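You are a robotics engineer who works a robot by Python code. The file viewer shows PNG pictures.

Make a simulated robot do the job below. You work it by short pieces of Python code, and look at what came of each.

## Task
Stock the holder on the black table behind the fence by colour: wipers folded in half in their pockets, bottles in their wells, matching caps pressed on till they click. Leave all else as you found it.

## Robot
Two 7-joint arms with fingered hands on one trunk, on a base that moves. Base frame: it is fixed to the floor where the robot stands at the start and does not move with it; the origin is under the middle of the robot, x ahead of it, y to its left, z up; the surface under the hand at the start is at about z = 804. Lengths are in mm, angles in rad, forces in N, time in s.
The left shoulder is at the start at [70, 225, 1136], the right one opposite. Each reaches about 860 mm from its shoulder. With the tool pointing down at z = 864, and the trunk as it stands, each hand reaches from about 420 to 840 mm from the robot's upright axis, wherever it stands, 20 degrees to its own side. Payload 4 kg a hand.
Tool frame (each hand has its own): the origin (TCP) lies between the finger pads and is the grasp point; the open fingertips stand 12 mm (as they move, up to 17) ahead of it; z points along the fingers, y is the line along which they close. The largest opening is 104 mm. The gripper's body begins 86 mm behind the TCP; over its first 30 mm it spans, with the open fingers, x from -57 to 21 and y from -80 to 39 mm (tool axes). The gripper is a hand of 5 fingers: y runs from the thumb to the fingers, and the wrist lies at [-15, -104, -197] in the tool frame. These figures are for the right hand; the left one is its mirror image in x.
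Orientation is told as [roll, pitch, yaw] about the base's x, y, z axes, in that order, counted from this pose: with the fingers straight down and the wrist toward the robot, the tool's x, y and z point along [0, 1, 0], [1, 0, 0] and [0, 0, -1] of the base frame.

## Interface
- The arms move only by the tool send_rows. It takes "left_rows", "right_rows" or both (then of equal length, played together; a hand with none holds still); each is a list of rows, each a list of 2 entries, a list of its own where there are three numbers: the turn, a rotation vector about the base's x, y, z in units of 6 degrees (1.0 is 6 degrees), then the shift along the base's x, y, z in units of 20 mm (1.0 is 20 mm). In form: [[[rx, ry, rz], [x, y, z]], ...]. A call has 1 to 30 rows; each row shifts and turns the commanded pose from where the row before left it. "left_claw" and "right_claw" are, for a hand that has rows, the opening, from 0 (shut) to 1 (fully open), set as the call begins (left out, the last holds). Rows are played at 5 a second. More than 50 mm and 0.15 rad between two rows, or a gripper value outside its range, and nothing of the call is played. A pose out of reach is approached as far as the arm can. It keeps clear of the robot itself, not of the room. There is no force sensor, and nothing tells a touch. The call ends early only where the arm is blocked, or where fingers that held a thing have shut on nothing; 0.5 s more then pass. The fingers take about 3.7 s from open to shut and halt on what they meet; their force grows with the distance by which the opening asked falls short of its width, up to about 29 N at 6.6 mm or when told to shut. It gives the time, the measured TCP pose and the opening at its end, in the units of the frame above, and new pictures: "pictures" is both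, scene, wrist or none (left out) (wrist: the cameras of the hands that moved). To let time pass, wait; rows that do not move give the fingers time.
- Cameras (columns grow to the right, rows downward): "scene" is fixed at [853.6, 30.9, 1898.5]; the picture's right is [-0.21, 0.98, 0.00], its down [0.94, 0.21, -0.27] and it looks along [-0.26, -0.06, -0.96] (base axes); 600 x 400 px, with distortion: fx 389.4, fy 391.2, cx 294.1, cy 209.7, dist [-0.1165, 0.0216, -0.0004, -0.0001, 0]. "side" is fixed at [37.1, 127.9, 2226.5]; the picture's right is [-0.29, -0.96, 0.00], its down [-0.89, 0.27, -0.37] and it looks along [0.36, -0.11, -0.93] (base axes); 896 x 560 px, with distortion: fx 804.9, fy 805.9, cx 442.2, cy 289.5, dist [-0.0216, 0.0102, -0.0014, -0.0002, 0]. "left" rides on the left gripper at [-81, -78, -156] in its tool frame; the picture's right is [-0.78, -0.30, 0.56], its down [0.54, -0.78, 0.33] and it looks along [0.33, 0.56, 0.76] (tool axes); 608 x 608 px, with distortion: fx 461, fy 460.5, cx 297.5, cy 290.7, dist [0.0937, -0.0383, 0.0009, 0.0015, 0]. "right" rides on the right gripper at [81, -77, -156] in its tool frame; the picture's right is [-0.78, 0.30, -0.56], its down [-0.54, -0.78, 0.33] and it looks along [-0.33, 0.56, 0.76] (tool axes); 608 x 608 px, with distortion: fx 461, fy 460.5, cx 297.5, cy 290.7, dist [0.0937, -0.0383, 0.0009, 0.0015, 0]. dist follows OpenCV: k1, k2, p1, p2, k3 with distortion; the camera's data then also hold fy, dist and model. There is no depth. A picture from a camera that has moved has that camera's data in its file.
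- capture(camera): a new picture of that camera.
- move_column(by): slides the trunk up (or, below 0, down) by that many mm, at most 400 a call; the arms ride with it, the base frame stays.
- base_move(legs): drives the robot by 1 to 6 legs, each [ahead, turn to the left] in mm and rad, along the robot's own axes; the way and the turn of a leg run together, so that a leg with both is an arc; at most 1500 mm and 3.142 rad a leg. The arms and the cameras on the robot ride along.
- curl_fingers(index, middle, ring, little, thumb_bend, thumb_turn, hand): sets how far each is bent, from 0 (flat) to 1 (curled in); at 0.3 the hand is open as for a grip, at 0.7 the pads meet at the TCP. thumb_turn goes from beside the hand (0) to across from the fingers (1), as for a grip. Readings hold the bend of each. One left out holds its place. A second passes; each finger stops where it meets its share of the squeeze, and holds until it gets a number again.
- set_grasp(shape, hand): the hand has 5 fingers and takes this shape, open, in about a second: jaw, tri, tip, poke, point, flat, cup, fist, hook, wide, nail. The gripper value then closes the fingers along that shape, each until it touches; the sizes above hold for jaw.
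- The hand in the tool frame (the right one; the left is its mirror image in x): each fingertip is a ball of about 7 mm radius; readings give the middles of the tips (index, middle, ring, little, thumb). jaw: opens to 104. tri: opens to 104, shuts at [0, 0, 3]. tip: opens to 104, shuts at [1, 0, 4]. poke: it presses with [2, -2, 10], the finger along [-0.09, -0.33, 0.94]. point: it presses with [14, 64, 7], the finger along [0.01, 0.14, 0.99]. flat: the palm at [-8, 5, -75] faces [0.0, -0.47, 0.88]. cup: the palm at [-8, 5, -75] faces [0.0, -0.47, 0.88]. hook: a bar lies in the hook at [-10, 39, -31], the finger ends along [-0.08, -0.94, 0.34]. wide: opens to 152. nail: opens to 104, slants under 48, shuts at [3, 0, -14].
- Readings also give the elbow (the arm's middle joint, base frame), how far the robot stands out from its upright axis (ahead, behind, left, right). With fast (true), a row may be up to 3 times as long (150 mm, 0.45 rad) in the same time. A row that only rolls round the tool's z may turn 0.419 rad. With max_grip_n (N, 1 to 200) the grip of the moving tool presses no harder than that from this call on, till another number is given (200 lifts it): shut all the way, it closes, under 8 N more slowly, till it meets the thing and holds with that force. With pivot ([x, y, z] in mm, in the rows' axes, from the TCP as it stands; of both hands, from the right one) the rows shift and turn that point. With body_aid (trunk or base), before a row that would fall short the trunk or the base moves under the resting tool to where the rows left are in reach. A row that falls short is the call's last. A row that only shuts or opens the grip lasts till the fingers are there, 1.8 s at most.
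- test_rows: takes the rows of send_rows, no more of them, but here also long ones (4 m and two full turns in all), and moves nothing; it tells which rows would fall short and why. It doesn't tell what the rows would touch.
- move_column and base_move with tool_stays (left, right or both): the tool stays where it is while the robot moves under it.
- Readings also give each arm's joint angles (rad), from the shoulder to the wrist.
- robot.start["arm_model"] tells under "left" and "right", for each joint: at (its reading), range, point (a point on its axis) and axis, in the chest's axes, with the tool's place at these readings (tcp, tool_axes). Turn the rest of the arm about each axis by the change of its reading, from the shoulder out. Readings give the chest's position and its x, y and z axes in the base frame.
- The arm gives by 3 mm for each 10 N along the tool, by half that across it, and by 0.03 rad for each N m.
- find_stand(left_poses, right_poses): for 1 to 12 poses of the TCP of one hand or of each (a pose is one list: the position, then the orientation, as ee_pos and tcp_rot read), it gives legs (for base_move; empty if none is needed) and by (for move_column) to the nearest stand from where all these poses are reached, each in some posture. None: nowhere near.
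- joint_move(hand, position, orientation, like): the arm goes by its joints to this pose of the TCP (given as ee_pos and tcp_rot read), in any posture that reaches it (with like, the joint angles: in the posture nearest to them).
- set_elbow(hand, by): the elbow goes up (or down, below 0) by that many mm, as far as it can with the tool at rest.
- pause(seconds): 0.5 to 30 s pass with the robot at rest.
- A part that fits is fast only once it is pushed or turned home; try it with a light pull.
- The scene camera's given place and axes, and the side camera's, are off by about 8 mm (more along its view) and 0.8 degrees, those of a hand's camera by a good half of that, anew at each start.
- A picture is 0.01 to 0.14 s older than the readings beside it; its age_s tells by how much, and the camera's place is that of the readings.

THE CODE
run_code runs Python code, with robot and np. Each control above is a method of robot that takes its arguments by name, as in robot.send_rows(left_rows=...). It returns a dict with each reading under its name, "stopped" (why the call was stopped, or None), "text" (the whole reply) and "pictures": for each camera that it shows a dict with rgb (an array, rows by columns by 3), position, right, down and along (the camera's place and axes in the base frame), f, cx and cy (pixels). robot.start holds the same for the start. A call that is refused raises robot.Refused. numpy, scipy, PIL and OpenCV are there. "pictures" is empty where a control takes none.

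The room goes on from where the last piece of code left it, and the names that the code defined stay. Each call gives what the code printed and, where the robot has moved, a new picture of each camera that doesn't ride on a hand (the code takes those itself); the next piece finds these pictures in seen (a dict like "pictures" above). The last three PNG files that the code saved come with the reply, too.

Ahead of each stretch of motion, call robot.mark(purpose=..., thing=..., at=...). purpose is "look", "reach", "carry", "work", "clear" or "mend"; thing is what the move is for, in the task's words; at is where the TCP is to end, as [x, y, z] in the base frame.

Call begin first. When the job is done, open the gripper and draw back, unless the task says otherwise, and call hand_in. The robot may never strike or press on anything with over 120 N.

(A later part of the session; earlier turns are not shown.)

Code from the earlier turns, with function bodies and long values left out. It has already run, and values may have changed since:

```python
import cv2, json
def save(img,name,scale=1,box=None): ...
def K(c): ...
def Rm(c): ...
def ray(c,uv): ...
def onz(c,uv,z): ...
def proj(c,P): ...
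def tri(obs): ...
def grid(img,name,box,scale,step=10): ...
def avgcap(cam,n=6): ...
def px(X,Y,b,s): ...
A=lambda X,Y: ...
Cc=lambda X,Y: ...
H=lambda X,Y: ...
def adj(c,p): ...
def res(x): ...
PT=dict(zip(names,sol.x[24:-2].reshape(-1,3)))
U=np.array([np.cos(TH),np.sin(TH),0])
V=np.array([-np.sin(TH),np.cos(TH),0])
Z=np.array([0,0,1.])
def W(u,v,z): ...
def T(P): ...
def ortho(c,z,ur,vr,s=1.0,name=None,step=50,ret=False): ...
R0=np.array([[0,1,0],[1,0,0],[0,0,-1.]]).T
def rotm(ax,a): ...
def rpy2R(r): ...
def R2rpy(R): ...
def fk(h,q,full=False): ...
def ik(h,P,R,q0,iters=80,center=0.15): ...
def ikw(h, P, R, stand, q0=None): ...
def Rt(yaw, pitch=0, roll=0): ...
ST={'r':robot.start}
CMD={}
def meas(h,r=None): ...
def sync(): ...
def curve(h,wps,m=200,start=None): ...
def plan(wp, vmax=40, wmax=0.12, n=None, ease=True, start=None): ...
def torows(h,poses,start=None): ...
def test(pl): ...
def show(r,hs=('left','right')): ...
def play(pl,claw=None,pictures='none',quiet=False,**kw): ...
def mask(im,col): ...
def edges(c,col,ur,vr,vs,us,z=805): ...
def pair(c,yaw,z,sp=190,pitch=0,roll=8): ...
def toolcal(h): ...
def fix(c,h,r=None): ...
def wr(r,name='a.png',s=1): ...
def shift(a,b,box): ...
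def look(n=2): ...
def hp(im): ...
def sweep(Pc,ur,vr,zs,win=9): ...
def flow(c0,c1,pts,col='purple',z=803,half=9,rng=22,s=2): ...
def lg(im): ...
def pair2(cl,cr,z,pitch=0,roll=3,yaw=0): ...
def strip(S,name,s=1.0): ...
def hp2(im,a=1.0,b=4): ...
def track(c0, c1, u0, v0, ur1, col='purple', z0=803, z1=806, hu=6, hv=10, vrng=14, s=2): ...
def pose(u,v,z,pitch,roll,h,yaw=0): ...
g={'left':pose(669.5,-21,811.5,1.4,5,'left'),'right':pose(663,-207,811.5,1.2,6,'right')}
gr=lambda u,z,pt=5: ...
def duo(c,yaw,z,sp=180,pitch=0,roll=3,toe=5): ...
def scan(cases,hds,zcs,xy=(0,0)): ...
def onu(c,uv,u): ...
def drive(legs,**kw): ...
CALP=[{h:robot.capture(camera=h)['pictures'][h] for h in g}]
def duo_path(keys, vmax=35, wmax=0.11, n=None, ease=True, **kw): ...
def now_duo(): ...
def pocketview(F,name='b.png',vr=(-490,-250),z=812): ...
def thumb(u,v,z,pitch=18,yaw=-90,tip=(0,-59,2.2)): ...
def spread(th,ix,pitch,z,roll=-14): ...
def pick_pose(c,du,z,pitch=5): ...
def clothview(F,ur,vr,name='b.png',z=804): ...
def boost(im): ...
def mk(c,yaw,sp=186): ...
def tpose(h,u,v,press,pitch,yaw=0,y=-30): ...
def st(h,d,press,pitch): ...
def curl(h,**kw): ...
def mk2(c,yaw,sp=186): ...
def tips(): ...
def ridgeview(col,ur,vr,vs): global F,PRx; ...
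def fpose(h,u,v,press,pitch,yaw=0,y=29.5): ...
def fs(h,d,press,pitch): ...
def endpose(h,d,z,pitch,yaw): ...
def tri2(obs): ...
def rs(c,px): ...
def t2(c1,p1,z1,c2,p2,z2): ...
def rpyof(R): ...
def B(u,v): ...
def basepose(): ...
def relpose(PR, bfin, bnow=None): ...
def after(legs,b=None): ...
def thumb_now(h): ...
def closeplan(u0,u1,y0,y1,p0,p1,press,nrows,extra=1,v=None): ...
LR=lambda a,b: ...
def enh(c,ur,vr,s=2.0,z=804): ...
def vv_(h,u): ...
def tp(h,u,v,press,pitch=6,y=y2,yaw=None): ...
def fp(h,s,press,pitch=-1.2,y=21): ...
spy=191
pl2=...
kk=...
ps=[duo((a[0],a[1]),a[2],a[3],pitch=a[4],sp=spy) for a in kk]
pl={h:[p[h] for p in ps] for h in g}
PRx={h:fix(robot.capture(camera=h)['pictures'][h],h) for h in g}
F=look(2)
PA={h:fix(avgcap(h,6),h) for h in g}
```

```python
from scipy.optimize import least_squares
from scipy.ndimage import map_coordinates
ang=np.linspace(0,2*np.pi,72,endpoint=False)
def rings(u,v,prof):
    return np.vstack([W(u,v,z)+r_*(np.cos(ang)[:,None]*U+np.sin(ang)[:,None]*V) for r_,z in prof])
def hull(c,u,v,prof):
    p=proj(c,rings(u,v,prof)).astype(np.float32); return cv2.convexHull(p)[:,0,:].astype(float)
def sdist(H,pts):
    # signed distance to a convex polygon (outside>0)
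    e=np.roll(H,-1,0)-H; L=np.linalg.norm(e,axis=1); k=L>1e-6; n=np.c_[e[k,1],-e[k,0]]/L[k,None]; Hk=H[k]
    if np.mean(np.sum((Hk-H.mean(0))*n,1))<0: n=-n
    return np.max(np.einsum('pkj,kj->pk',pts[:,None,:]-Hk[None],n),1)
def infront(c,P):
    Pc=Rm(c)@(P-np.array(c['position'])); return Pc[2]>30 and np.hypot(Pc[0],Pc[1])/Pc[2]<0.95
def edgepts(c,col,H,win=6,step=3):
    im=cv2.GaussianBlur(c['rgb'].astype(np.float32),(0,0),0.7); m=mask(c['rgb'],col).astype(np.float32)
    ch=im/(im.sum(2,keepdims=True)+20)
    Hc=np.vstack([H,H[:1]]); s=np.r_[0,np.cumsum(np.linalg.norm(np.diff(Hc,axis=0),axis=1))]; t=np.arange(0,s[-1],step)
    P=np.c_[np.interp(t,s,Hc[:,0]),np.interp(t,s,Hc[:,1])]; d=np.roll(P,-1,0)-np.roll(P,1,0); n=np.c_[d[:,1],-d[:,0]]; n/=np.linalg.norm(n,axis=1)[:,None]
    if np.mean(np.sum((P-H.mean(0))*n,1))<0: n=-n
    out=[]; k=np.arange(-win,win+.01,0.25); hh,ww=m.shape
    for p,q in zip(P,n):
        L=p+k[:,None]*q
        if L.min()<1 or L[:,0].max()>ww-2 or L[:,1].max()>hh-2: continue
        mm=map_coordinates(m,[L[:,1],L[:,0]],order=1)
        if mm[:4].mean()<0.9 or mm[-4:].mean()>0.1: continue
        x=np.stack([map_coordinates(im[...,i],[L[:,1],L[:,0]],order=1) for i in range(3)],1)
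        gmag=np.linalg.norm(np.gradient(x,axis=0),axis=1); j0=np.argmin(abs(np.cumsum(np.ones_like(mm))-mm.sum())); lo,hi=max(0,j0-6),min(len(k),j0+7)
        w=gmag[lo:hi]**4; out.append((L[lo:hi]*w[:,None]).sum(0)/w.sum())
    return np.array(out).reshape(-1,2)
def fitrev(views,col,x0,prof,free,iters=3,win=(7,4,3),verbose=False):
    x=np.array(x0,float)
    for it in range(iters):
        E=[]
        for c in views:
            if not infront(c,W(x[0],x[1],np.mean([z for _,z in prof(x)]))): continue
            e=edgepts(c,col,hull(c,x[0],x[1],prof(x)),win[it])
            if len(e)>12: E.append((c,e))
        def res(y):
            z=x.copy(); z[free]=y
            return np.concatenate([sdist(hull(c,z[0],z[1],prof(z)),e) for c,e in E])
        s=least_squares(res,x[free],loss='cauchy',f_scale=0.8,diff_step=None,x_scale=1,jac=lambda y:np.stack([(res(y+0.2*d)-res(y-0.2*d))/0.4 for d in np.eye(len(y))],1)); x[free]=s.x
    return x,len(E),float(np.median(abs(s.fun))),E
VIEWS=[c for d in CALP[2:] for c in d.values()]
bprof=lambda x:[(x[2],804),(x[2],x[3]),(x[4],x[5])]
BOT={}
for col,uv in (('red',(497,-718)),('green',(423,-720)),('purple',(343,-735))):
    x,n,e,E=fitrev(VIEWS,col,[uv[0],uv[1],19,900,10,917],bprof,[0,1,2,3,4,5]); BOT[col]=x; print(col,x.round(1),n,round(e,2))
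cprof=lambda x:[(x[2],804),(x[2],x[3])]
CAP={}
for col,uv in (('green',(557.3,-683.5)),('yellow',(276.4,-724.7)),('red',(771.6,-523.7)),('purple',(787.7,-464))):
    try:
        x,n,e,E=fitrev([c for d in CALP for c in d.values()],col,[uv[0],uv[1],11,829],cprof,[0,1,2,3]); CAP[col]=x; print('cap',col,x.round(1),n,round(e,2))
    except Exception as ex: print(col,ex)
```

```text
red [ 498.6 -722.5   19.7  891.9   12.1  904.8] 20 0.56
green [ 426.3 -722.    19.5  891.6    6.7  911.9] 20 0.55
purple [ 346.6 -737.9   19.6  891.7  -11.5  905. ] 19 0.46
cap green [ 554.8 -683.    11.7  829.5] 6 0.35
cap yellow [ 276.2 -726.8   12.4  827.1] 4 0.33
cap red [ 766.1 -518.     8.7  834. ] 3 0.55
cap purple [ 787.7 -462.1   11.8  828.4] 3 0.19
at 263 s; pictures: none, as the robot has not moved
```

```python
def unwrap(c,u,v,zr=(880,940),half=24,s=8):
    # picture of the vertical plane through the axis, facing the camera
    o=W(u,v,0); d=o-np.array(c['position']); d[2]=0; d/=np.linalg.norm(d); t=np.cross(d,Z)
    zs=np.arange(zr[1],zr[0],-1/s); xs=np.arange(-half,half,1/s); xx,zz=np.meshgrid(xs,zs)
    P=o+xx[...,None]*t+zz[...,None]*Z; p=proj(c,P.reshape(-1,3)).reshape(xx.shape+(2,)).astype(np.float32)
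    im=cv2.remap(c['rgb'],p[...,0],p[...,1],cv2.INTER_CUBIC).copy()
    for z in range(int(np.ceil(zr[0]/5))*5,int(zr[1]),5):
        Y=int((zr[1]-z)*s); cv2.line(im,(0,Y),(12 if z%10 else 25,Y),(255,0,255),1)
        if z%10==0: cv2.putText(im,str(z),(2,Y-2),0,0.4,(255,0,255),1)
    for x in range(-20,21,5):
        X=int((x+half)*s); cv2.line(im,(X,0),(X,im.shape[0] if x==0 else 12),(255,0,255),1)
    return im
ims=[]
for i,h,col in ((3,'right','red'),(3,'right','green'),(3,'left','red'),(3,'left','green'),(-2,'right','red'),(-2,'right','green'),(-2,'left','green'),(-1,'right','purple')):
    c=CALP[i][h]; ims.append(unwrap(c,*BOT[col][:2])); print(T(c['position']).round())
save(np.vstack([np.hstack(ims[:4]),np.hstack(ims[4:])]),'a.png')
F=look(4)
yv=[c for d in CALP[:2] for c in d.values()]+[F['scene'],F['side']]
x,n,e,E=fitrev(yv,'yellow',[790,-390,19.6,891.7,11,905],bprof,[0,1]); BOT['yellow']=x; print(x.round(1),n,e)
for c in yv:
    try:
        x,n,e,E=fitrev([c],'yellow',BOT['yellow'],bprof,[0,1]); print(T(c['position']).round(),x[:2].round(1),round(e,2))
    except Exception as ex: print('-')
for col in ('red','green','purple'):
    for nm in F:
        try:
            x,n,e,E=fitrev([F[nm]],col,[*BOT[col][:2],19.6,891.7,11,905],bprof,[0,1],win=(4,3,3)); print(col,nm,(x[:2]-BOT[col][:2]).round(1))
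        except Exception as ex: print('-')
```

```text
[ 423. -523. 1086.]
[ 423. -523. 1086.]
[ 469. -526. 1082.]
[ 469. -526. 1082.]
[ 419. -470. 1032.]
[ 419. -470. 1032.]
[ 472. -472. 1029.]
[ 419. -424. 1056.]
[ 791.2 -387.5   19.6  891.7   11.   905. ] 2 0.2672496880676996
[ 461. -341. 1122.] [ 789.4 -382.6] 0.23
-
-
-
-
[  85.   95. 2229.] [ 790.9 -387.3] 0.26
red scene [0.5 2.9]
red side [-0.1  3.5]
green scene [-0.1  1.9]
green side [-0.5  2.6]
purple scene [-0.4  2. ]
purple side [-1.3  2.6]
at 263 s; pictures: a.png
```

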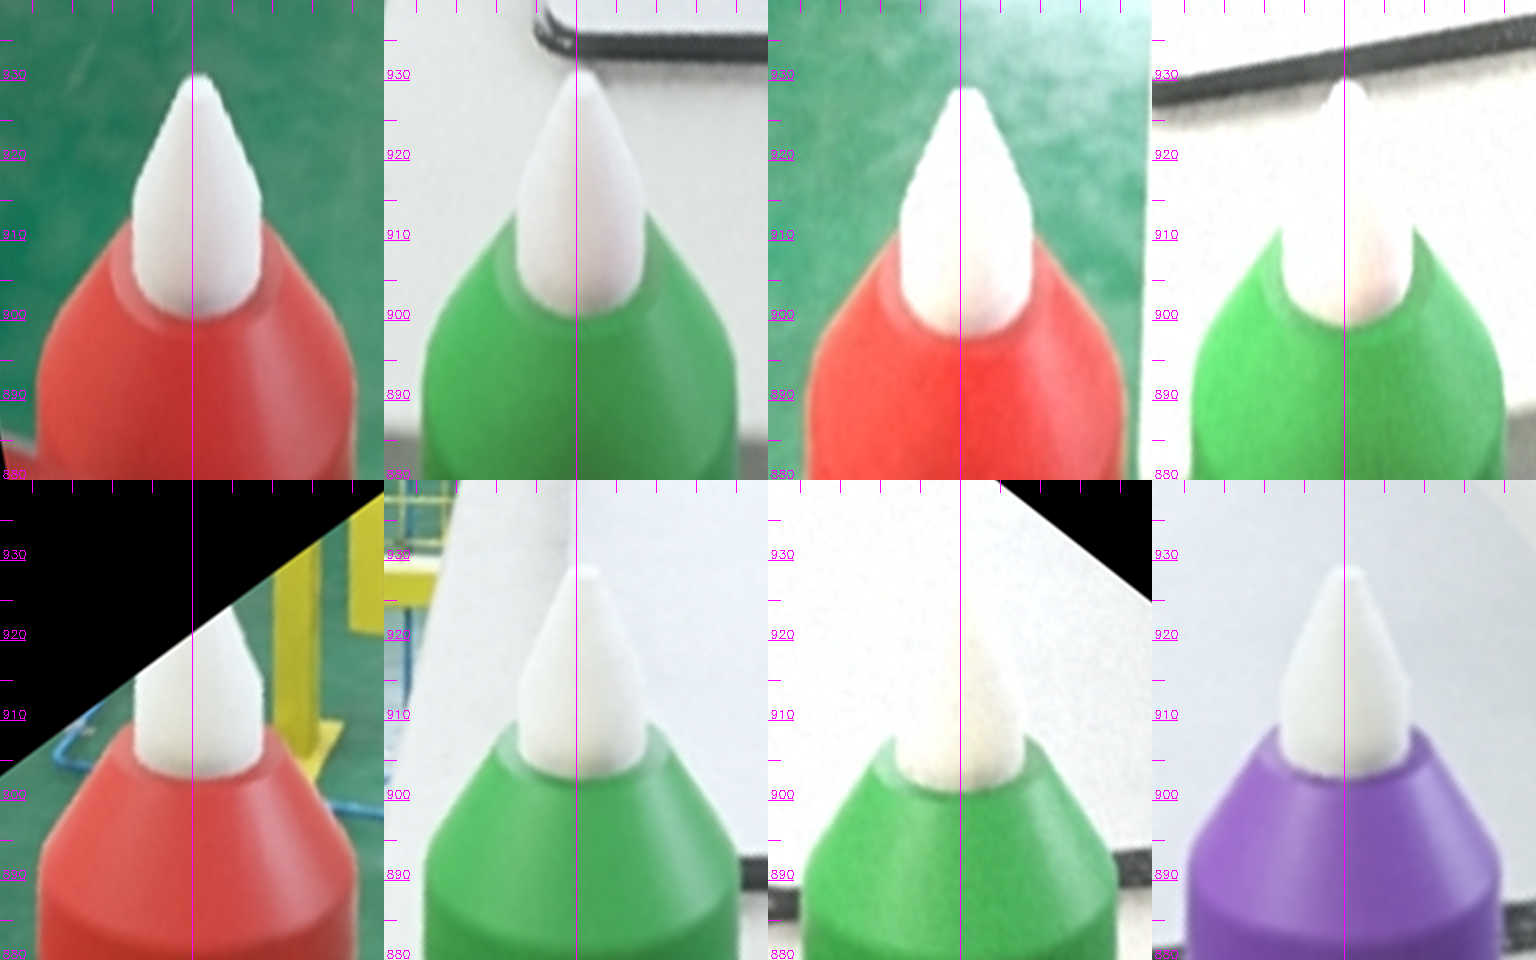

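```python
WELL={'green':T(PT['wSOA'])[:2],'purple':T(PT['wRIN'])[:2],'red':T(PT['wSPI'])[:2],'yellow':T(PT['wOIL'])[:2]}
CAP['red']=np.array([771.6,-523.0,12,828.5])
def Lp(uv,z,yaw,pitch=0): return (W(uv[0],uv[1],z),Rt(yaw,pitch))
tg={}
for k in BOT: tg['b_'+k]=(BOT[k][:2],878); tg['w_'+k]=(WELL[k],882); tg['c_'+k]=(CAP[k][:2],820); tg['t_'+k]=(WELL[k],965)
for d in (140,200):
    bf=after([[d,0]]); print('ahead',d,T([bf[0],bf[1],0]).round())
    for k,(uv,z) in sorted(tg.items()):
        s=k.ljust(9)
        for yaw in (-15,-30,-45,-60,-75,-90,-105):
            o=ikw('left',*Lp(uv,z,yaw),(bf[0],bf[1],bf[2],1201))
            s+=f" {yaw}:"+(f"{o[2].min():.2f}j{o[2].argmin()+1}" if o[1]<2 else '  --  ')
        print(s)
```

```text
ahead 140 [  60. -129.    0.]
b_green   -15:0.42j6 -30:0.52j6 -45:0.63j2 -60:0.70j2 -75:0.75j2 -90:0.77j2 -105:0.76j2
b_purple  -15:0.25j2 -30:0.37j2 -45:0.47j2 -60:0.55j2 -75:0.60j2 -90:0.64j2 -105:0.65j2
b_red     -15:0.51j2 -30:0.62j6 -45:0.70j2 -60:0.76j2 -75:0.80j2 -90:0.81j2 -105:0.78j2
b_yellow  -15:0.81j6 -30:0.98j4 -45:1.02j4 -60:1.10j4 -75:1.21j6 -90:1.04j6 -105:0.82j6
c_green   -15:0.61j6 -30:0.73j6 -45:0.82j2 -60:0.87j2 -75:0.90j2 -90:0.90j2 -105:0.78j4
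c_purple  -15:0.85j6 -30:1.02j6 -45:1.18j6 -60:1.12j4 -75:0.99j4 -90:0.80j4 -105:0.52j4
c_red     -15:0.83j6 -30:0.99j6 -45:1.06j4 -60:0.99j4 -75:0.86j4 -90:0.65j4 -105:0.05j4
c_yellow  -15:0.07j2 -30:0.22j2 -45:0.33j2 -60:0.42j2 -75:0.49j2 -90:0.53j2 -105:0.55j2
t_green   -15:0.36j4 -30:0.36j4 -45:0.39j4 -60:0.45j4 -75:0.54j4 -90:0.64j4 -105:0.76j4
t_purple  -15:0.41j6 -30:0.56j4 -45:0.57j4 -60:0.62j4 -75:0.69j4 -90:0.79j4 -105:0.92j4
t_red     -15:0.41j6 -30:0.55j6 -45:0.69j6 -60:0.83j6 -75:0.91j6 -90:0.91j6 -105:0.82j6
t_yellow  -15:0.45j6 -30:0.57j6 -45:0.70j6 -60:0.81j6 -75:0.88j6 -90:0.88j6 -105:0.80j6
w_green   -15:0.43j4 -30:0.43j4 -45:0.46j4 -60:0.52j4 -75:0.61j4 -90:0.71j4 -105:0.76j5
w_purple  -15:0.54j6 -30:0.62j4 -45:0.64j4 -60:0.68j4 -75:0.76j4 -90:0.86j4 -105:0.98j4
w_red     -15:0.51j6 -30:0.67j6 -45:0.85j6 -60:0.91j4 -75:0.98j4 -90:1.08j6 -105:0.98j6
w_yellow  -15:0.55j6 -30:0.70j6 -45:0.84j6 -60:0.97j6 -75:1.05j6 -90:1.03j6 -105:0.90j4
ahead 200 [  85. -184.    0.]
b_green   -15:0.32j6 -30:0.40j6 -45:0.52j6 -60:0.66j6 -75:0.80j6 -90:0.90j2 -105:0.91j2
b_purple  -15:0.30j6 -30:0.37j6 -45:0.47j6 -60:0.60j6 -75:0.71j2 -90:0.75j2 -105:0.77j2
b_red     -15:0.37j6 -30:0.47j6 -45:0.61j6 -60:0.75j6 -75:0.89j6 -90:0.96j2 -105:0.96j2
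b_yellow  -15:0.76j4 -30:0.77j4 -45:0.82j4 -60:0.90j4 -75:1.01j4 -90:0.84j5 -105:0.82j5
c_green   -15:0.45j6 -30:0.59j6 -45:0.75j6 -60:0.91j6 -75:1.05j6 -90:1.07j2 -105:1.06j2
c_purple  -15:0.84j6 -30:1.00j4 -45:1.03j4 -60:1.10j4 -75:1.21j4 -90:1.12j5 -105:0.95j4
c_red     -15:0.77j6 -30:0.95j6 -45:1.12j6 -60:1.19j4 -75:1.19j4 -90:1.05j4 -105:0.86j4
c_yellow  -15:0.23j2 -30:0.33j2 -45:0.42j2 -60:0.50j2 -75:0.57j2 -90:0.62j2 -105:0.66j2
t_green   -15:0.18j4 -30:0.19j4 -45:0.23j4 -60:0.30j4 -75:0.39j4 -90:0.49j4 -105:0.60j4
t_purple  -15:0.37j4 -30:0.35j4 -45:0.37j4 -60:0.42j4 -75:0.50j4 -90:0.60j4 -105:0.71j4
t_red     -15:0.37j6 -30:0.52j6 -45:0.58j4 -60:0.61j4 -75:0.68j4 -90:0.78j4 -105:0.89j4
t_yellow  -15:0.39j6 -30:0.51j6 -45:0.65j6 -60:0.78j6 -75:0.87j6 -90:0.89j6 -105:0.83j6
w_green   -15:0.26j4 -30:0.27j4 -45:0.31j4 -60:0.37j4 -75:0.46j4 -90:0.56j4 -105:0.63j5
w_purple  -15:0.44j4 -30:0.42j4 -45:0.44j4 -60:0.49j4 -75:0.57j4 -90:0.67j4 -105:0.78j4
w_red     -15:0.47j6 -30:0.64j4 -45:0.64j4 -60:0.68j4 -75:0.75j4 -90:0.84j4 -105:0.96j4
w_yellow  -15:0.48j6 -30:0.63j6 -45:0.79j6 -60:0.93j4 -75:1.00j4 -90:1.06j6 -105:0.98j6
at 263 s; pictures: none, as the robot has not moved
```

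```python
legs=[[150,0]]; bf=after(legs); YW=-62
robot.mark(purpose='reach',thing='yellow bottle',at=[float(x) for x in W(*BOT['yellow'][:2],878)])
b=basepose(); Rb=rotm(Z,b[2])
park=(np.array([b[0],b[1],0])+Rb@np.array([420,-250,990.]),Rb@rotm([0,1,0],-np.radians(8))@rotm(Z,np.radians(-5))@R0)
tl=relpose(Lp(BOT['yellow'][:2]+np.array([-8,14]),975,YW),bf)
midl=(0.5*(CMD['left'][0]+tl[0])+Z*25,Rt(-78,4)); midr=(0.5*(CMD['right'][0]+park[0])+Z*25,Rt(-78,8))
pl=plan({'left':[midl,tl],'right':[midr,park]},vmax=42)
print([T(pl[h][i][0]).round() for h in g for i in (3,6,-1)], len(pl['left']))
_=test(pl)
```

```text
[array([ 592., -446.,  949.]), array([ 646., -358.,  968.]), array([ 720., -238.,  975.]), array([ 234., -519.,  953.]), array([ 115., -506.,  977.]), array([ -49., -489.,  990.])] 12
right hand would fall short: row 11, 12 (row 11: joint 4 at its end (1 is at the shoulder); short by 11.0 mm and 0.0 rad; the last pose is in reach with the trunk moved by 50.0 mm; with body_aid the robot looks for a place from which the rows are in reach)
left fingertips at the last pose, as now bent (base frame): [[773.0, 60.0, 972.0], [784.0, 73.0, 972.0], [794.0, 87.0, 976.0], [804.0, 97.0, 988.0], [729.0, 102.0, 973.0]]
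right fingertips at the last pose, as now bent (base frame): [[184.0, -482.0, 991.0], [172.0, -493.0, 990.0], [160.0, -505.0, 994.0], [149.0, -516.0, 1006.0], [138.0, -443.0, 983.0]]
at 263 s; pictures: scene, side
```

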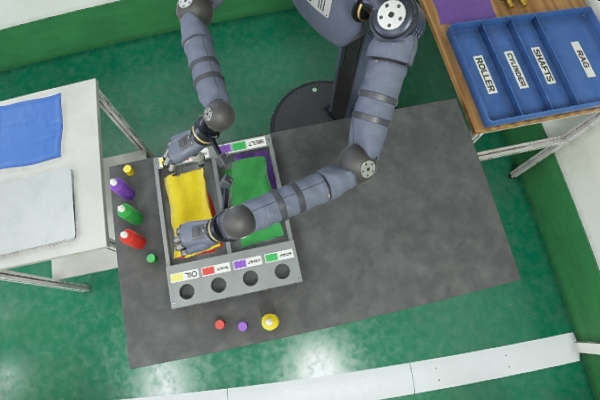

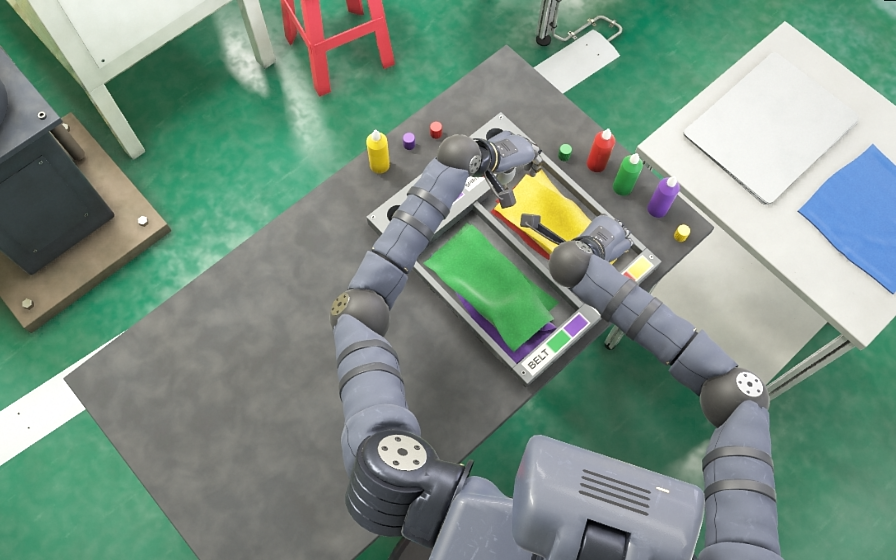

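```python
park=(np.array([b[0],b[1],0])+Rb@np.array([470,-260,935.]),Rb@rotm([0,1,0],-np.radians(6))@rotm(Z,np.radians(-8))@R0)
midr=(0.5*(CMD['right'][0]+park[0])+Z*15,Rt(-80,8))
pl=plan({'left':[midl,tl],'right':[midr,park]},vmax=42)
t=test(pl)
if 'every row' in t['text']:
    r=robot.set_grasp(shape='tri',hand='left'); ST['r']=r; print(r['left_fingertips'],r['left_bend'],r['left_width'])
    r=play(pl,{'left':0.58},max_grip_n=20)
    r=drive(legs)
    print(r['left_fingertips'],r['left_bend'],r['left_width'])
    P1=fix(avgcap('left',3),'left'); save(P1['rgb'],'a.png',1.5)
```

```text
every row is in reach
left fingertips at the last pose, as now bent (base frame): [[773.0, 60.0, 971.0], [784.0, 73.0, 971.0], [794.0, 87.0, 975.0], [804.0, 97.0, 987.0], [729.0, 102.0, 972.0]]
right fingertips at the last pose, as now bent (base frame): [[215.0, -523.0, 935.0], [201.0, -534.0, 934.0], [190.0, -545.0, 938.0], [178.0, -556.0, 950.0], [170.0, -482.0, 929.0]]
[[-9.2, 57.9, 3.1], [8.9, 58.4, 4.6], [25.7, -7.8, -53.3], [38.0, -8.1, -57.6], [-0.2, -59.2, 1.4]] [0.31, 0.31, 0.93, 0.94, 0.34, 0.98] 96.7
t 267.3 stopped None base [1.5, -2.0, -0.707] chest z 1200.6
  left T [ 719.6 -237.1  975.5] off [-0.3  0.5  0.5] rot off [-0.   0.2  0.2] w 60.0 q [0.253, 1.424, -0.19, 1.569, 1.37, -0.995, 0.101] elbow [ 543.  138. 1156.]
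  right T [ -36.9 -537.8  935.9] off [-0.4  0.5  0.9] rot off [-0.1 -0.1  0. ] w 44.4 q [1.164, 1.222, -1.431, 2.33, 0.567, -1.281, 1.395] elbow [-398. -397. 1151.]
t 269.3 stopped None base [112.4, -98.1, -0.709] chest z 1200.7
  left T [ 782.4 -375.7  975.7] off [0. 0. 0.] rot off [0. 0. 0.] w 60.0 q [0.26, 1.421, -0.192, 1.567, 1.367, -1.0, 0.099] elbow [ 6.070e+02 -1.000e+00  1.155e+03]
  right T [  25.2 -674.4  936.2] off [0. 0. 0.] rot off [0. 0. 0.] w 44.4 q [1.164, 1.218, -1.431, 2.33, 0.567, -1.285, 1.395] elbow [-335. -533. 1151.]
[[-9.0, 36.8, 3.7], [8.4, 38.1, 4.2], [24.8, -7.2, -54.8], [35.8, -8.3, -61.3], [-0.7, -38.8, 2.1]] [0.47, 0.46, 0.95, 0.96, 0.48, 1.0] 60.0
at 269 s; pictures: scene, side, a.png
```

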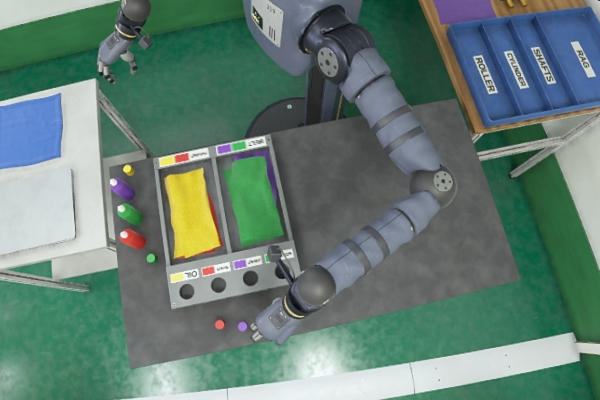

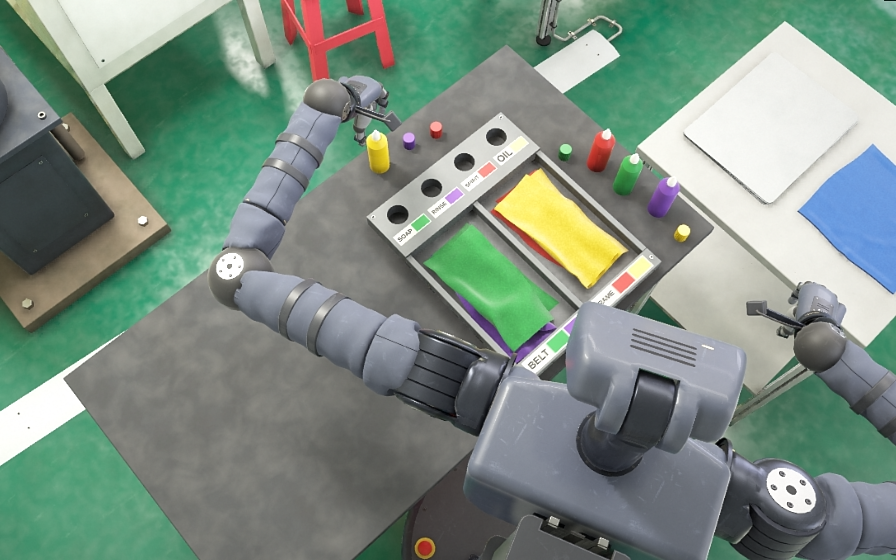

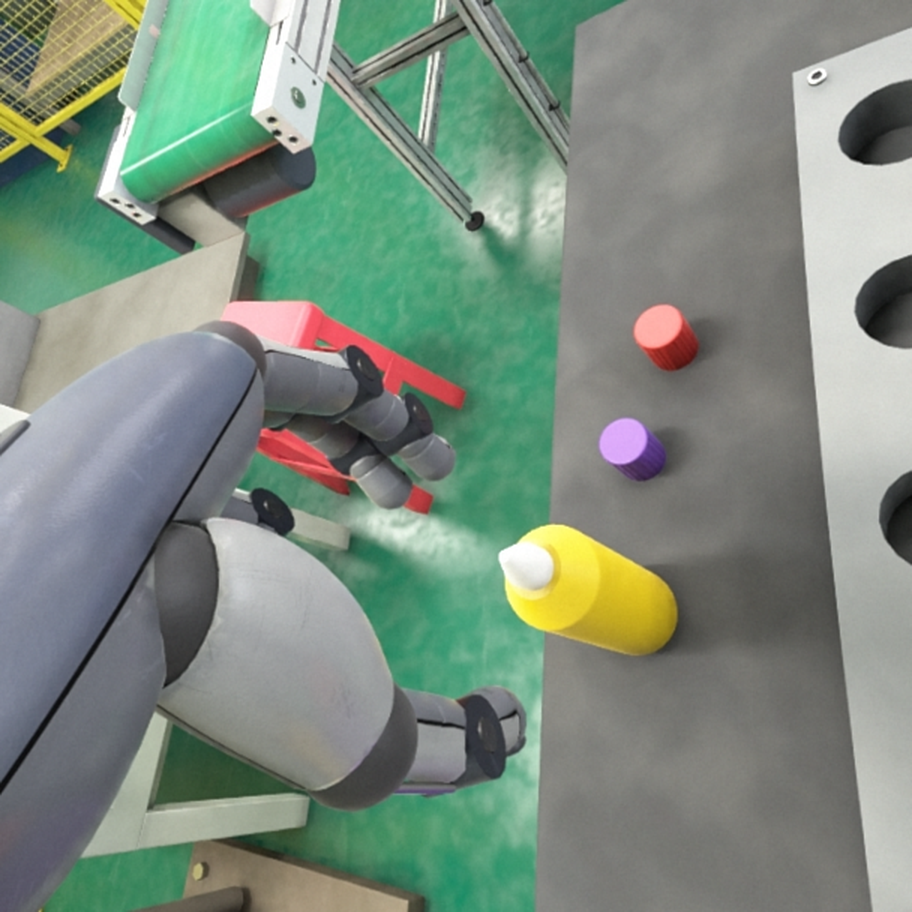

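```python
CALP.append({'left':P1})
BP=[19.7,891.3,11,906]
def locate(c,col,uv,kind='b',z0=804,win=(9,4,3)):
    if kind=='b': pf=lambda x:[(19.7,z0),(19.7,z0+87.3),(11,z0+102)]
    else: pf=lambda x:[(12,z0),(12,z0+24.5)]
    x,n,e,E=fitrev(c if isinstance(c,list) else [c],col,[uv[0],uv[1]],pf,[0,1],win=win); return x,round(e,2),len(E[0][1])
print('bottle',locate(P1,'yellow',BOT['yellow']))
x,n,e,E=fitrev([P1],'yellow',BOT['yellow'],bprof,[0,1,2,3]); print(x.round(1),e)
for k in ('red','purple'):
    print(k,locate(P1,k,CAP[k],'c'),CAP[k].round(1)); x,n,e,E=fitrev([P1],k,CAP[k],cprof,[0,1,2,3]); print('  ',x.round(1),e)
im=P1['rgb'].copy(); im=cv2.resize(im,None,fx=2,fy=2,interpolation=cv2.INTER_CUBIC)
def draw(im,c,P,s=2,colr=(255,0,255),closed=True):
    p=(proj(c,P)+0.5)*s-0.5; cv2.polylines(im,[np.round(p*16).astype(np.int32)],closed,colr,1,cv2.LINE_AA,4)
for k in WELL: draw(im,P1,rings(*WELL[k],[(21,836)]))
xb=locate(P1,'yellow',BOT['yellow'])[0]
for pr in [(19.7,804),(19.7,891.3),(11,906),(8,912),(2,928)]: draw(im,P1,rings(*xb,[pr]))
save(im[50:950,600:],'a.png',1.2)
```

```text
bottle (array([ 791.3506604 , -389.80222982]), 0.32, 92)
[ 791.5 -389.9   19.9  891.7   11.   905. ] 0.10587024854615129
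red (array([ 771.22744053, -523.55822988]), 0.09, 28) [ 771.6 -523.    12.   828.5]
   [ 771.2 -523.5   12.   828.4] 0.09526274457820771
purple (array([ 787.84468765, -465.54594603]), 0.32, 44) [ 787.7 -462.1   11.8  828.4]
   [ 787.4 -465.1   11.7  830.7] 0.11052229564473323
at 269 s; pictures: a.png
```

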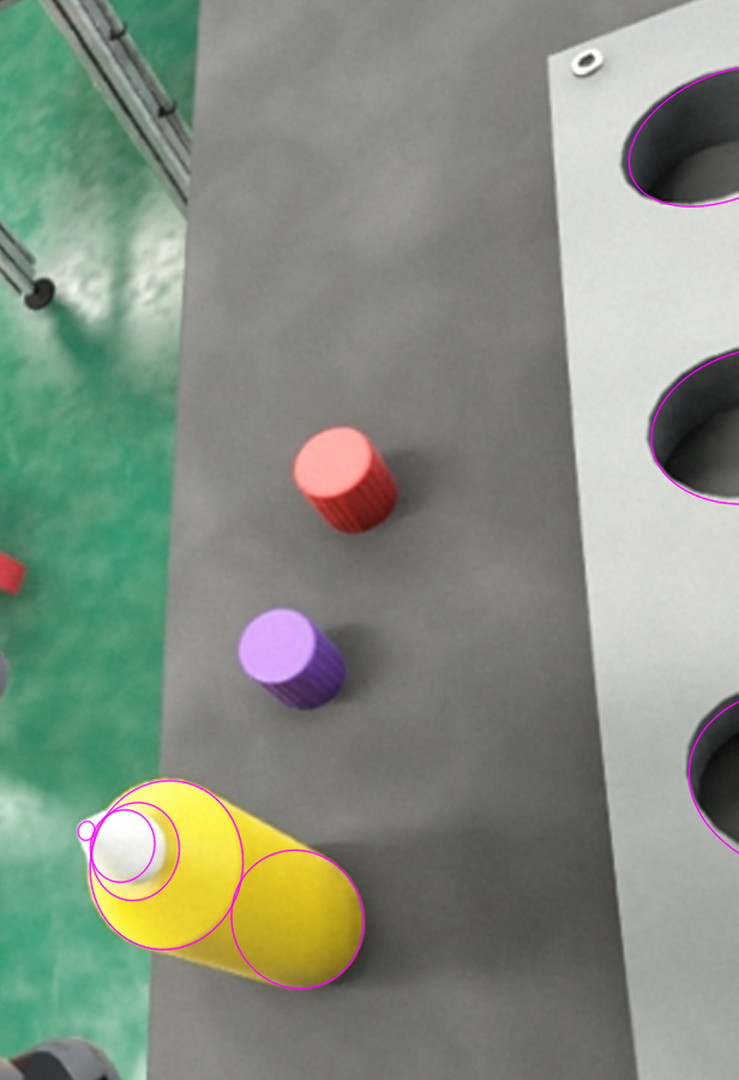

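```python
BOT['yellow'][:2]=(791.5,-389.9); CAP['red'][:2]=(771.2,-523.5); CAP['purple'][:2]=(787.6,-465.3)
def L(wps,claw=None,vmax=40,hold=0,**kw):
    pl=plan({'left':wps},vmax=vmax)
    pl['left']+= [pl['left'][-1]]*hold
    r=play(pl,None if claw is None else {'left':claw},**kw)
    if r['stopped']: sync()
    return r
def grip(claw,n=5,**kw):
    r=play({'left':[CMD['left']]*n},{'left':claw},**kw)
    if r['stopped']: sync()
    print('  tips',r['left_fingertips'][0],r['left_fingertips'][1],r['left_fingertips'][4]); return r
bu=BOT['yellow'][:2]
r=L([Lp(bu,930,YW),Lp(bu,877,YW)],0.52,vmax=25)
P1=fix(avgcap('left',3),'left'); print(locate(P1,'yellow',bu))
r=grip(0,5,max_grip_n=20)
P2=fix(avgcap('left',3),'left'); print(locate(P2,'yellow',bu))
save(np.hstack([P1['rgb'],P2['rgb']]),'a.png',1.2)
```

```text
t 271.1 stopped None base [112.4, -98.1, -0.709] chest z 1200.6
  left T [ 791.9 -390.8  876.6] off [ 0.4 -0.9 -0.4] rot off [ 0.   0.2 -0. ] w 53.2 q [0.278, 1.22, -0.281, 1.426, 1.225, -0.892, 0.021] elbow [ 599.  -25. 1092.]
(array([ 790.91701808, -390.77979301]), 0.21, 138)
t 273.6 stopped None base [112.4, -98.1, -0.709] chest z 1200.6
  left T [ 792.1 -390.9  876.3] off [ 0.6 -1.  -0.7] rot off [ 0.   0.2 -0. ] w 32.5 q [0.278, 1.22, -0.281, 1.424, 1.225, -0.892, 0.019] elbow [ 599.  -25. 1092.]
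  tips [-9.7, 23.7, 3.8] [9.0, 22.5, 3.9] [-0.5, -24.6, 3.6]
(array([ 790.77051367, -390.35321109]), 0.19, 113)
at 274 s; pictures: scene, side, a.png
```

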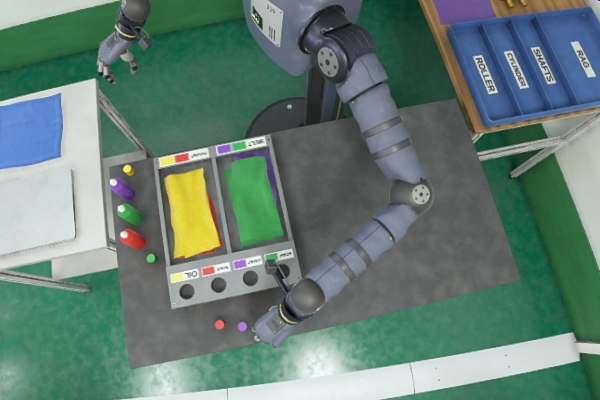

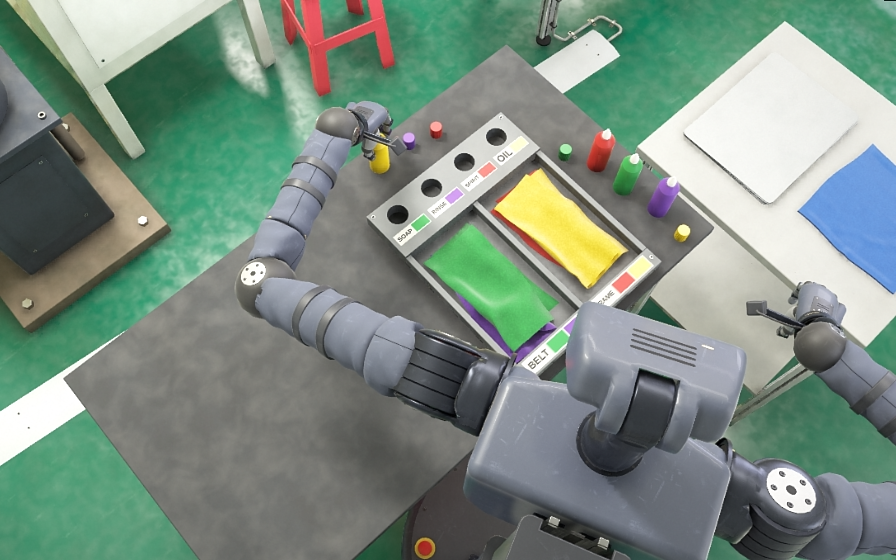

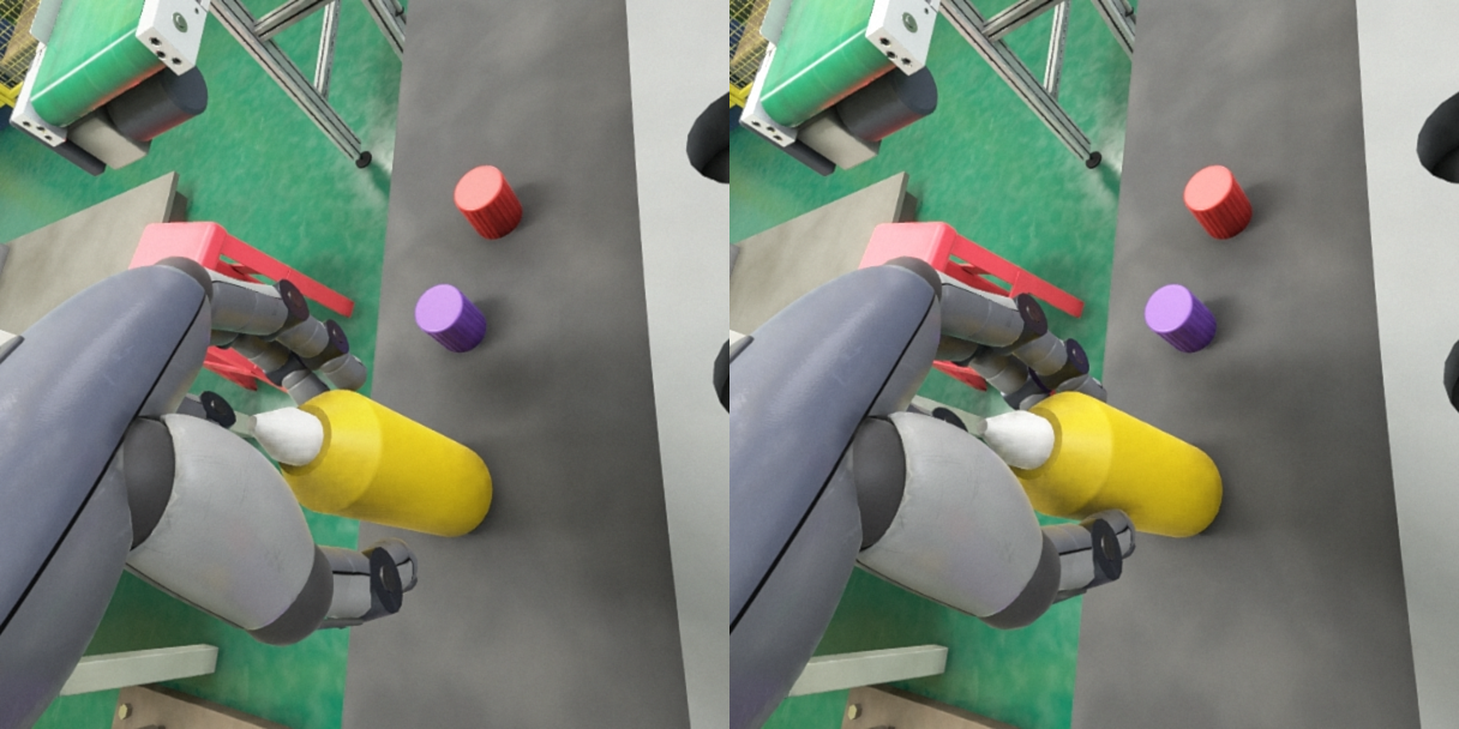

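```python
def rimpts(c,u,v,rad,z=836,win=5):
    im=cv2.GaussianBlur(c['rgb'].astype(np.float32),(0,0),0.7); gr=im.mean(2); sat=(im.max(2)-im.min(2))/(im.max(2)+10)
    P=proj(c,rings(u,v,[(rad,z)])); Q=proj(c,rings(u,v,[(rad+1,z)])); n=Q-P; n/=np.linalg.norm(n,axis=1)[:,None]
    k=np.arange(-win,win+.01,0.25); out=[]
    for p,q in zip(P,n):
        Lp_=p+k[:,None]*q
        if Lp_.min()<1 or Lp_.max()>c['rgb'].shape[0]-2: continue
        x=map_coordinates(gr,[Lp_[:,1],Lp_[:,0]],order=1); s_=map_coordinates(sat,[Lp_[:,1],Lp_[:,0]],order=1)
        if s_[-8:].max()>0.18 or x[-4:].mean()<1.35*x[:4].mean()+5 or x[-6:].std()>6 or (s_[:6].max()>0.45 and x[:6].mean()>70): continue
        d=np.gradient(x); j=np.argmax(d); lo,hi=max(0,j-5),min(len(k),j+6); w=np.maximum(d[lo:hi],0)**3
        out.append((Lp_[lo:hi]*w[:,None]).sum(0)/w.sum())
    return np.array(out).reshape(-1,2)
def fitwell(c,uv,rad=None,z=836):
    x=np.array([uv[0],uv[1],rad or 21.8])
    for win in (7,4,4):
        e=rimpts(c,*x,z,win)
        if len(e)<12: return None
        Pw=np.array([T(onz(c,p,z))[:2] for p in e])
        if rad: s=least_squares(lambda y:np.linalg.norm(Pw-y,axis=1)-rad,x[:2],loss='cauchy',f_scale=0.4); x[:2]=s.x
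        else: s=least_squares(lambda y:np.linalg.norm(Pw-y[:2],axis=1)-y[2],x,loss='cauchy',f_scale=0.4); x=s.x
    return x.round(2),len(e),round(float(np.median(abs(s.fun))),2)
for i,d in enumerate(CALP):
    for h,c in d.items():
        for k in WELL:
            if infront(c,W(*WELL[k],836)):
                o=fitwell(c,WELL[k])
                if o and o[1]>45: print(i,h,k,o,(o[0][:2]-WELL[k]).round(1))
wu=WELL['yellow']
robot.mark(purpose='carry',thing='yellow bottle',at=[float(x) for x in W(*wu,881)])
r=L([Lp(bu+np.array([-3,-4]),905,YW),Lp(bu*0.6+wu*0.4,935,YW),Lp(wu+np.array([4,8]),928,YW),Lp(wu,917,YW)],vmax=38)
P1=fix(avgcap('left',4),'left'); save(P1['rgb'],'a.png',1.6)
```

```text
0 left purple (array([ 667.55, -414.46,   20.51]), 72, 0.05) [-1.1  4.7]
0 left red (array([ 668.09, -501.09,   20.45]), 72, 0.08) [-0.6  5.8]
0 left yellow (array([ 668.58, -587.55,   20.41]), 72, 0.08) [0.5 6.5]
0 right purple (array([ 663.79, -424.56,   20.43]), 72, 0.08) [-4.9 -5.4]
0 right red (array([ 663.04, -510.56,   20.34]), 72, 0.08) [-5.7 -3.7]
0 right yellow (array([ 662.25, -596.3 ,   20.19]), 72, 0.07) [-5.8 -2.2]
4 left yellow (array([ 665.34, -596.54,   20.53]), 72, 0.09) [-2.7 -2.5]
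6 left purple (array([ 667.  , -420.44,   20.65]), 72, 0.08) [-1.7 -1.2]
9 left purple (array([ 667.21, -416.74,   20.33]), 72, 0.09) [-1.5  2.5]
9 left red (array([ 667.46, -503.47,   20.28]), 72, 0.13) [-1.2  3.4]
9 left yellow (array([ 667.61, -589.98,   20.2 ]), 72, 0.2) [-0.4  4.1]
9 right purple (array([ 670.65, -420.95,   20.75]), 72, 0.12) [ 2.  -1.8]
9 right red (array([ 670.44, -508.47,   20.65]), 72, 0.12) [ 1.7 -1.6]
9 right yellow (array([ 670.1 , -595.82,   20.54]), 72, 0.16) [ 2.1 -1.8]
10 left yellow (array([ 666.02, -595.35,   20.59]), 72, 0.07) [-2.  -1.3]
12 left yellow (array([ 665.04, -596.57,   20.53]), 72, 0.08) [-3.  -2.5]
t 276.1 stopped None base [112.4, -98.1, -0.709] chest z 1200.6
  left T [ 668.5 -594.6  916.7] off [ 0.5 -0.5 -0.3] rot off [ 0.1  0.1 -0. ] w 31.4 q [0.829, 0.724, -0.569, 1.374, 0.724, -1.239, 0.346] elbow [ 572. -200. 1041.]
at 276 s; pictures: scene, side, a.png
```

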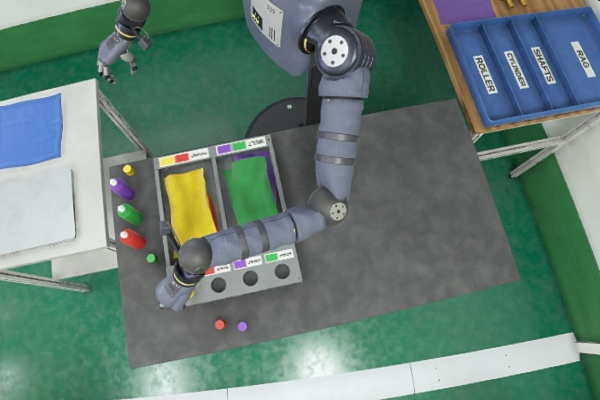

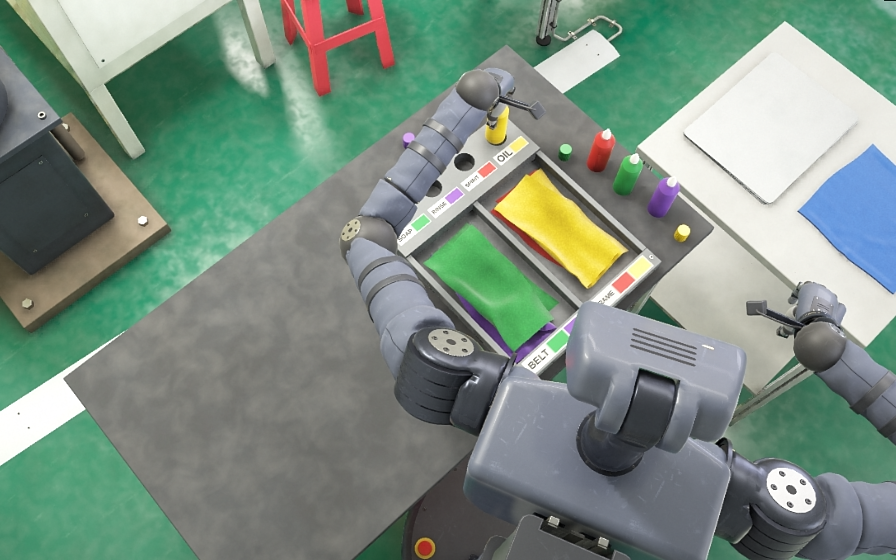

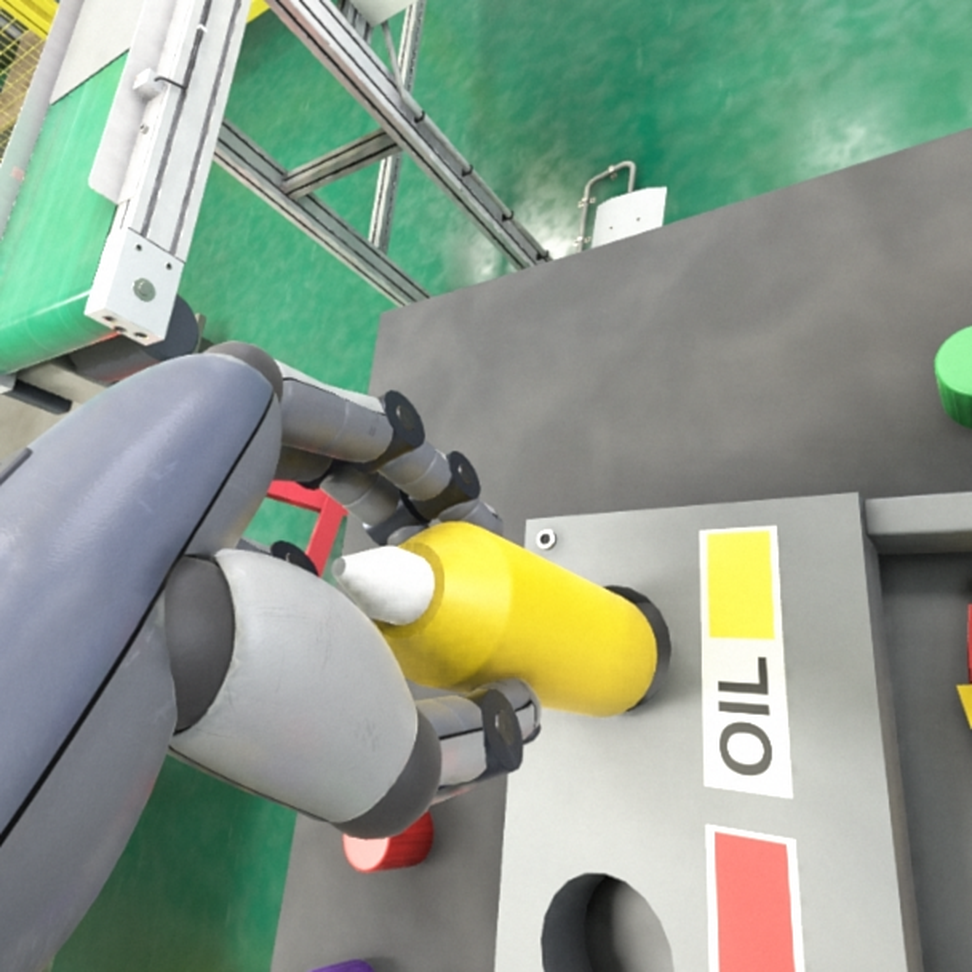

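```python
def rings3(o,a,prof):
    a=a/np.linalg.norm(a); e1=np.cross(V,a); e1/=np.linalg.norm(e1); e2=np.cross(a,e1)
    return np.vstack([o+h_*a+r_*(np.cos(ang)[:,None]*e1+np.sin(ang)[:,None]*e2) for r_,h_ in prof])
BPROF=[(19.8,0),(19.8,87.3),(11,102)]; CPROF=[(11.9,0),(11.9,25)]
def hull3(c,x,prof):
    # x: u,v,z of the foot, lean along u and v in degrees
    a=Z+np.tan(np.radians(x[3]))*U+np.tan(np.radians(x[4]))*V
    p=proj(c,rings3(W(*x[:3]),a,prof)).astype(np.float32); return cv2.convexHull(p)[:,0,:].astype(float)
def fit3(cs,col,x0,prof,free=(0,1,3,4),wins=(12,6,4,3),keep=None):
    cs=cs if isinstance(cs,list) else [cs]; x=np.array(x0,float); free=list(free)
    for w_ in wins:
        E=[(c,edgepts(c,col,hull3(c,x,prof),w_,2)) for c in cs]; E=[(c,e[keep(e)] if keep else e) for c,e in E if len(e)>8]
        def res(y):
            z=x.copy(); z[free]=y; return np.concatenate([sdist(hull3(c,z,prof),e) for c,e in E])
        s=least_squares(res,x[free],loss='cauchy',f_scale=0.5,jac=lambda y:np.stack([(res(y+0.1*d)-res(y-0.1*d))/0.2 for d in np.eye(len(y))],1)); x[free]=s.x
    return x.round(2),sum(len(e) for c,e in E),round(float(np.median(abs(s.fun))),2),E
def overlay(c,items,box,name='a.png',s=4):
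    im=cv2.resize(c['rgb'],None,fx=s,fy=s,interpolation=cv2.INTER_CUBIC)
    for x,prof in items:
        a=Z+np.tan(np.radians(x[3]))*U+np.tan(np.radians(x[4]))*V
        for pr in prof: draw(im,c,rings3(W(*x[:3]),a,[pr]),s)
    im=im[box[1]*s:box[3]*s,box[0]*s:box[2]*s]
    if name: save(im,name)
    return im
zb=T(meas('left')[0])[2]-72.3
xb,n,e,E=fit3(P1,'yellow',[*wu,zb,0,0],BPROF); print('bottle',xb,n,e)
print('free z',fit3(P1,'yellow',xb,BPROF,free=(0,1,2,3,4),wins=(4,3))[:3])
print('at pick',fit3(P2,'yellow',[*bu,804,0,0],BPROF)[:3])
w1=fitwell(P1,wu,20.5); w2=fitwell(P1,WELL['red'],20.5); print('well',w1,'next',w2,WELL['red'])
overlay(P1,[(xb,BPROF+[(8,108),(2,124)]),([*w1[0][:2],836,0,0],[(20.5,0)])],(190,300,450,480));
```

```text
bottle [ 6.6747e+02 -5.9422e+02  8.4440e+02 -5.0000e-01  2.3000e-01] 173 0.31
free z (array([ 6.6809e+02, -5.9437e+02,  8.4259e+02, -3.0000e-02, -3.0000e-02]), 177, 0.24)
at pick (array([ 7.9098e+02, -3.9059e+02,  8.0400e+02, -4.0000e-01,  3.5000e-01]), 173, 0.14)
well None next (array([ 666.73, -510.42,   20.5 ]), 31, 0.07) [ 668.69587432 -506.85767395]
Traceback (most recent call last):
  File "code127", line 30, in <module>
    overlay(P1,[(xb,BPROF+[(8,108),(2,124)]),([*w1[0][:2],836,0,0],[(20.5,0)])],(190,300,450,480));
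                                                ~~^^^
TypeError: 'NoneType' object is not subscriptable
at 276 s; pictures: none, as the robot has not moved
```

```python
def rimpts(c,u,v,rad,z=836,win=5):
    im=cv2.GaussianBlur(c['rgb'].astype(np.float32),(0,0),0.6); gr=im.mean(2); sat=(im.max(2)-im.min(2))/(im.max(2)+25)
    an=np.linspace(0,2*np.pi,144,endpoint=False); dv=np.cos(an)[:,None]*U+np.sin(an)[:,None]*V
    P=proj(c,W(u,v,z)+rad*dv); Q=proj(c,W(u,v,z)+(rad+1)*dv); n=Q-P; n/=np.linalg.norm(n,axis=1)[:,None]
    k=np.arange(-win-3,win+3.01,0.25); out=[]
    for p,q in zip(P,n):
        Lp_=p+k[:,None]*q
        if Lp_.min()<1 or Lp_.max()>c['rgb'].shape[0]-2: continue
        x=map_coordinates(gr,[Lp_[:,1],Lp_[:,0]],order=1); s_=map_coordinates(sat,[Lp_[:,1],Lp_[:,0]],order=1)
        d=np.gradient(x); dd=d.copy(); dd[:12]=0; dd[-12:]=0; j=np.argmax(dd)
        if j<12 or j>len(k)-13: continue
        ins=x[j-10:j-6].mean(); outs=x[j+8:j+12].mean()
        if outs<1.3*ins+8 or s_[j-10:j+12].max()>0.2 or abs(x[j+8]-x[j+12])>8: continue
        w=np.maximum(d[j-5:j+6],0)**3; out.append((Lp_[j-5:j+6]*w[:,None]).sum(0)/w.sum())
    return np.array(out).reshape(-1,2)
w1=fitwell(P1,wu+np.array([-2,-3]),20.5); w2=fitwell(P1,WELL['red']+np.array([-2,-3]),20.5); print('well',w1,'next',w2, fitwell(P1,WELL['red']+np.array([-2,-3])))
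overlay(P1,[(xb,BPROF+[(8,108),(2,124)]),([*w1[0][:2],836,0,0],[(20.5,0)]),([*w2[0][:2],836,0,0],[(20.5,0)])],(200,300,450,608));
```

```text
well (array([ 666.84, -597.25,   20.5 ]), 42, 0.07) next (array([ 666.72, -510.43,   20.5 ]), 61, 0.07) (array([ 666.57, -510.19,   20.74]), 61, 0.06)
at 276 s; pictures: a.png
```

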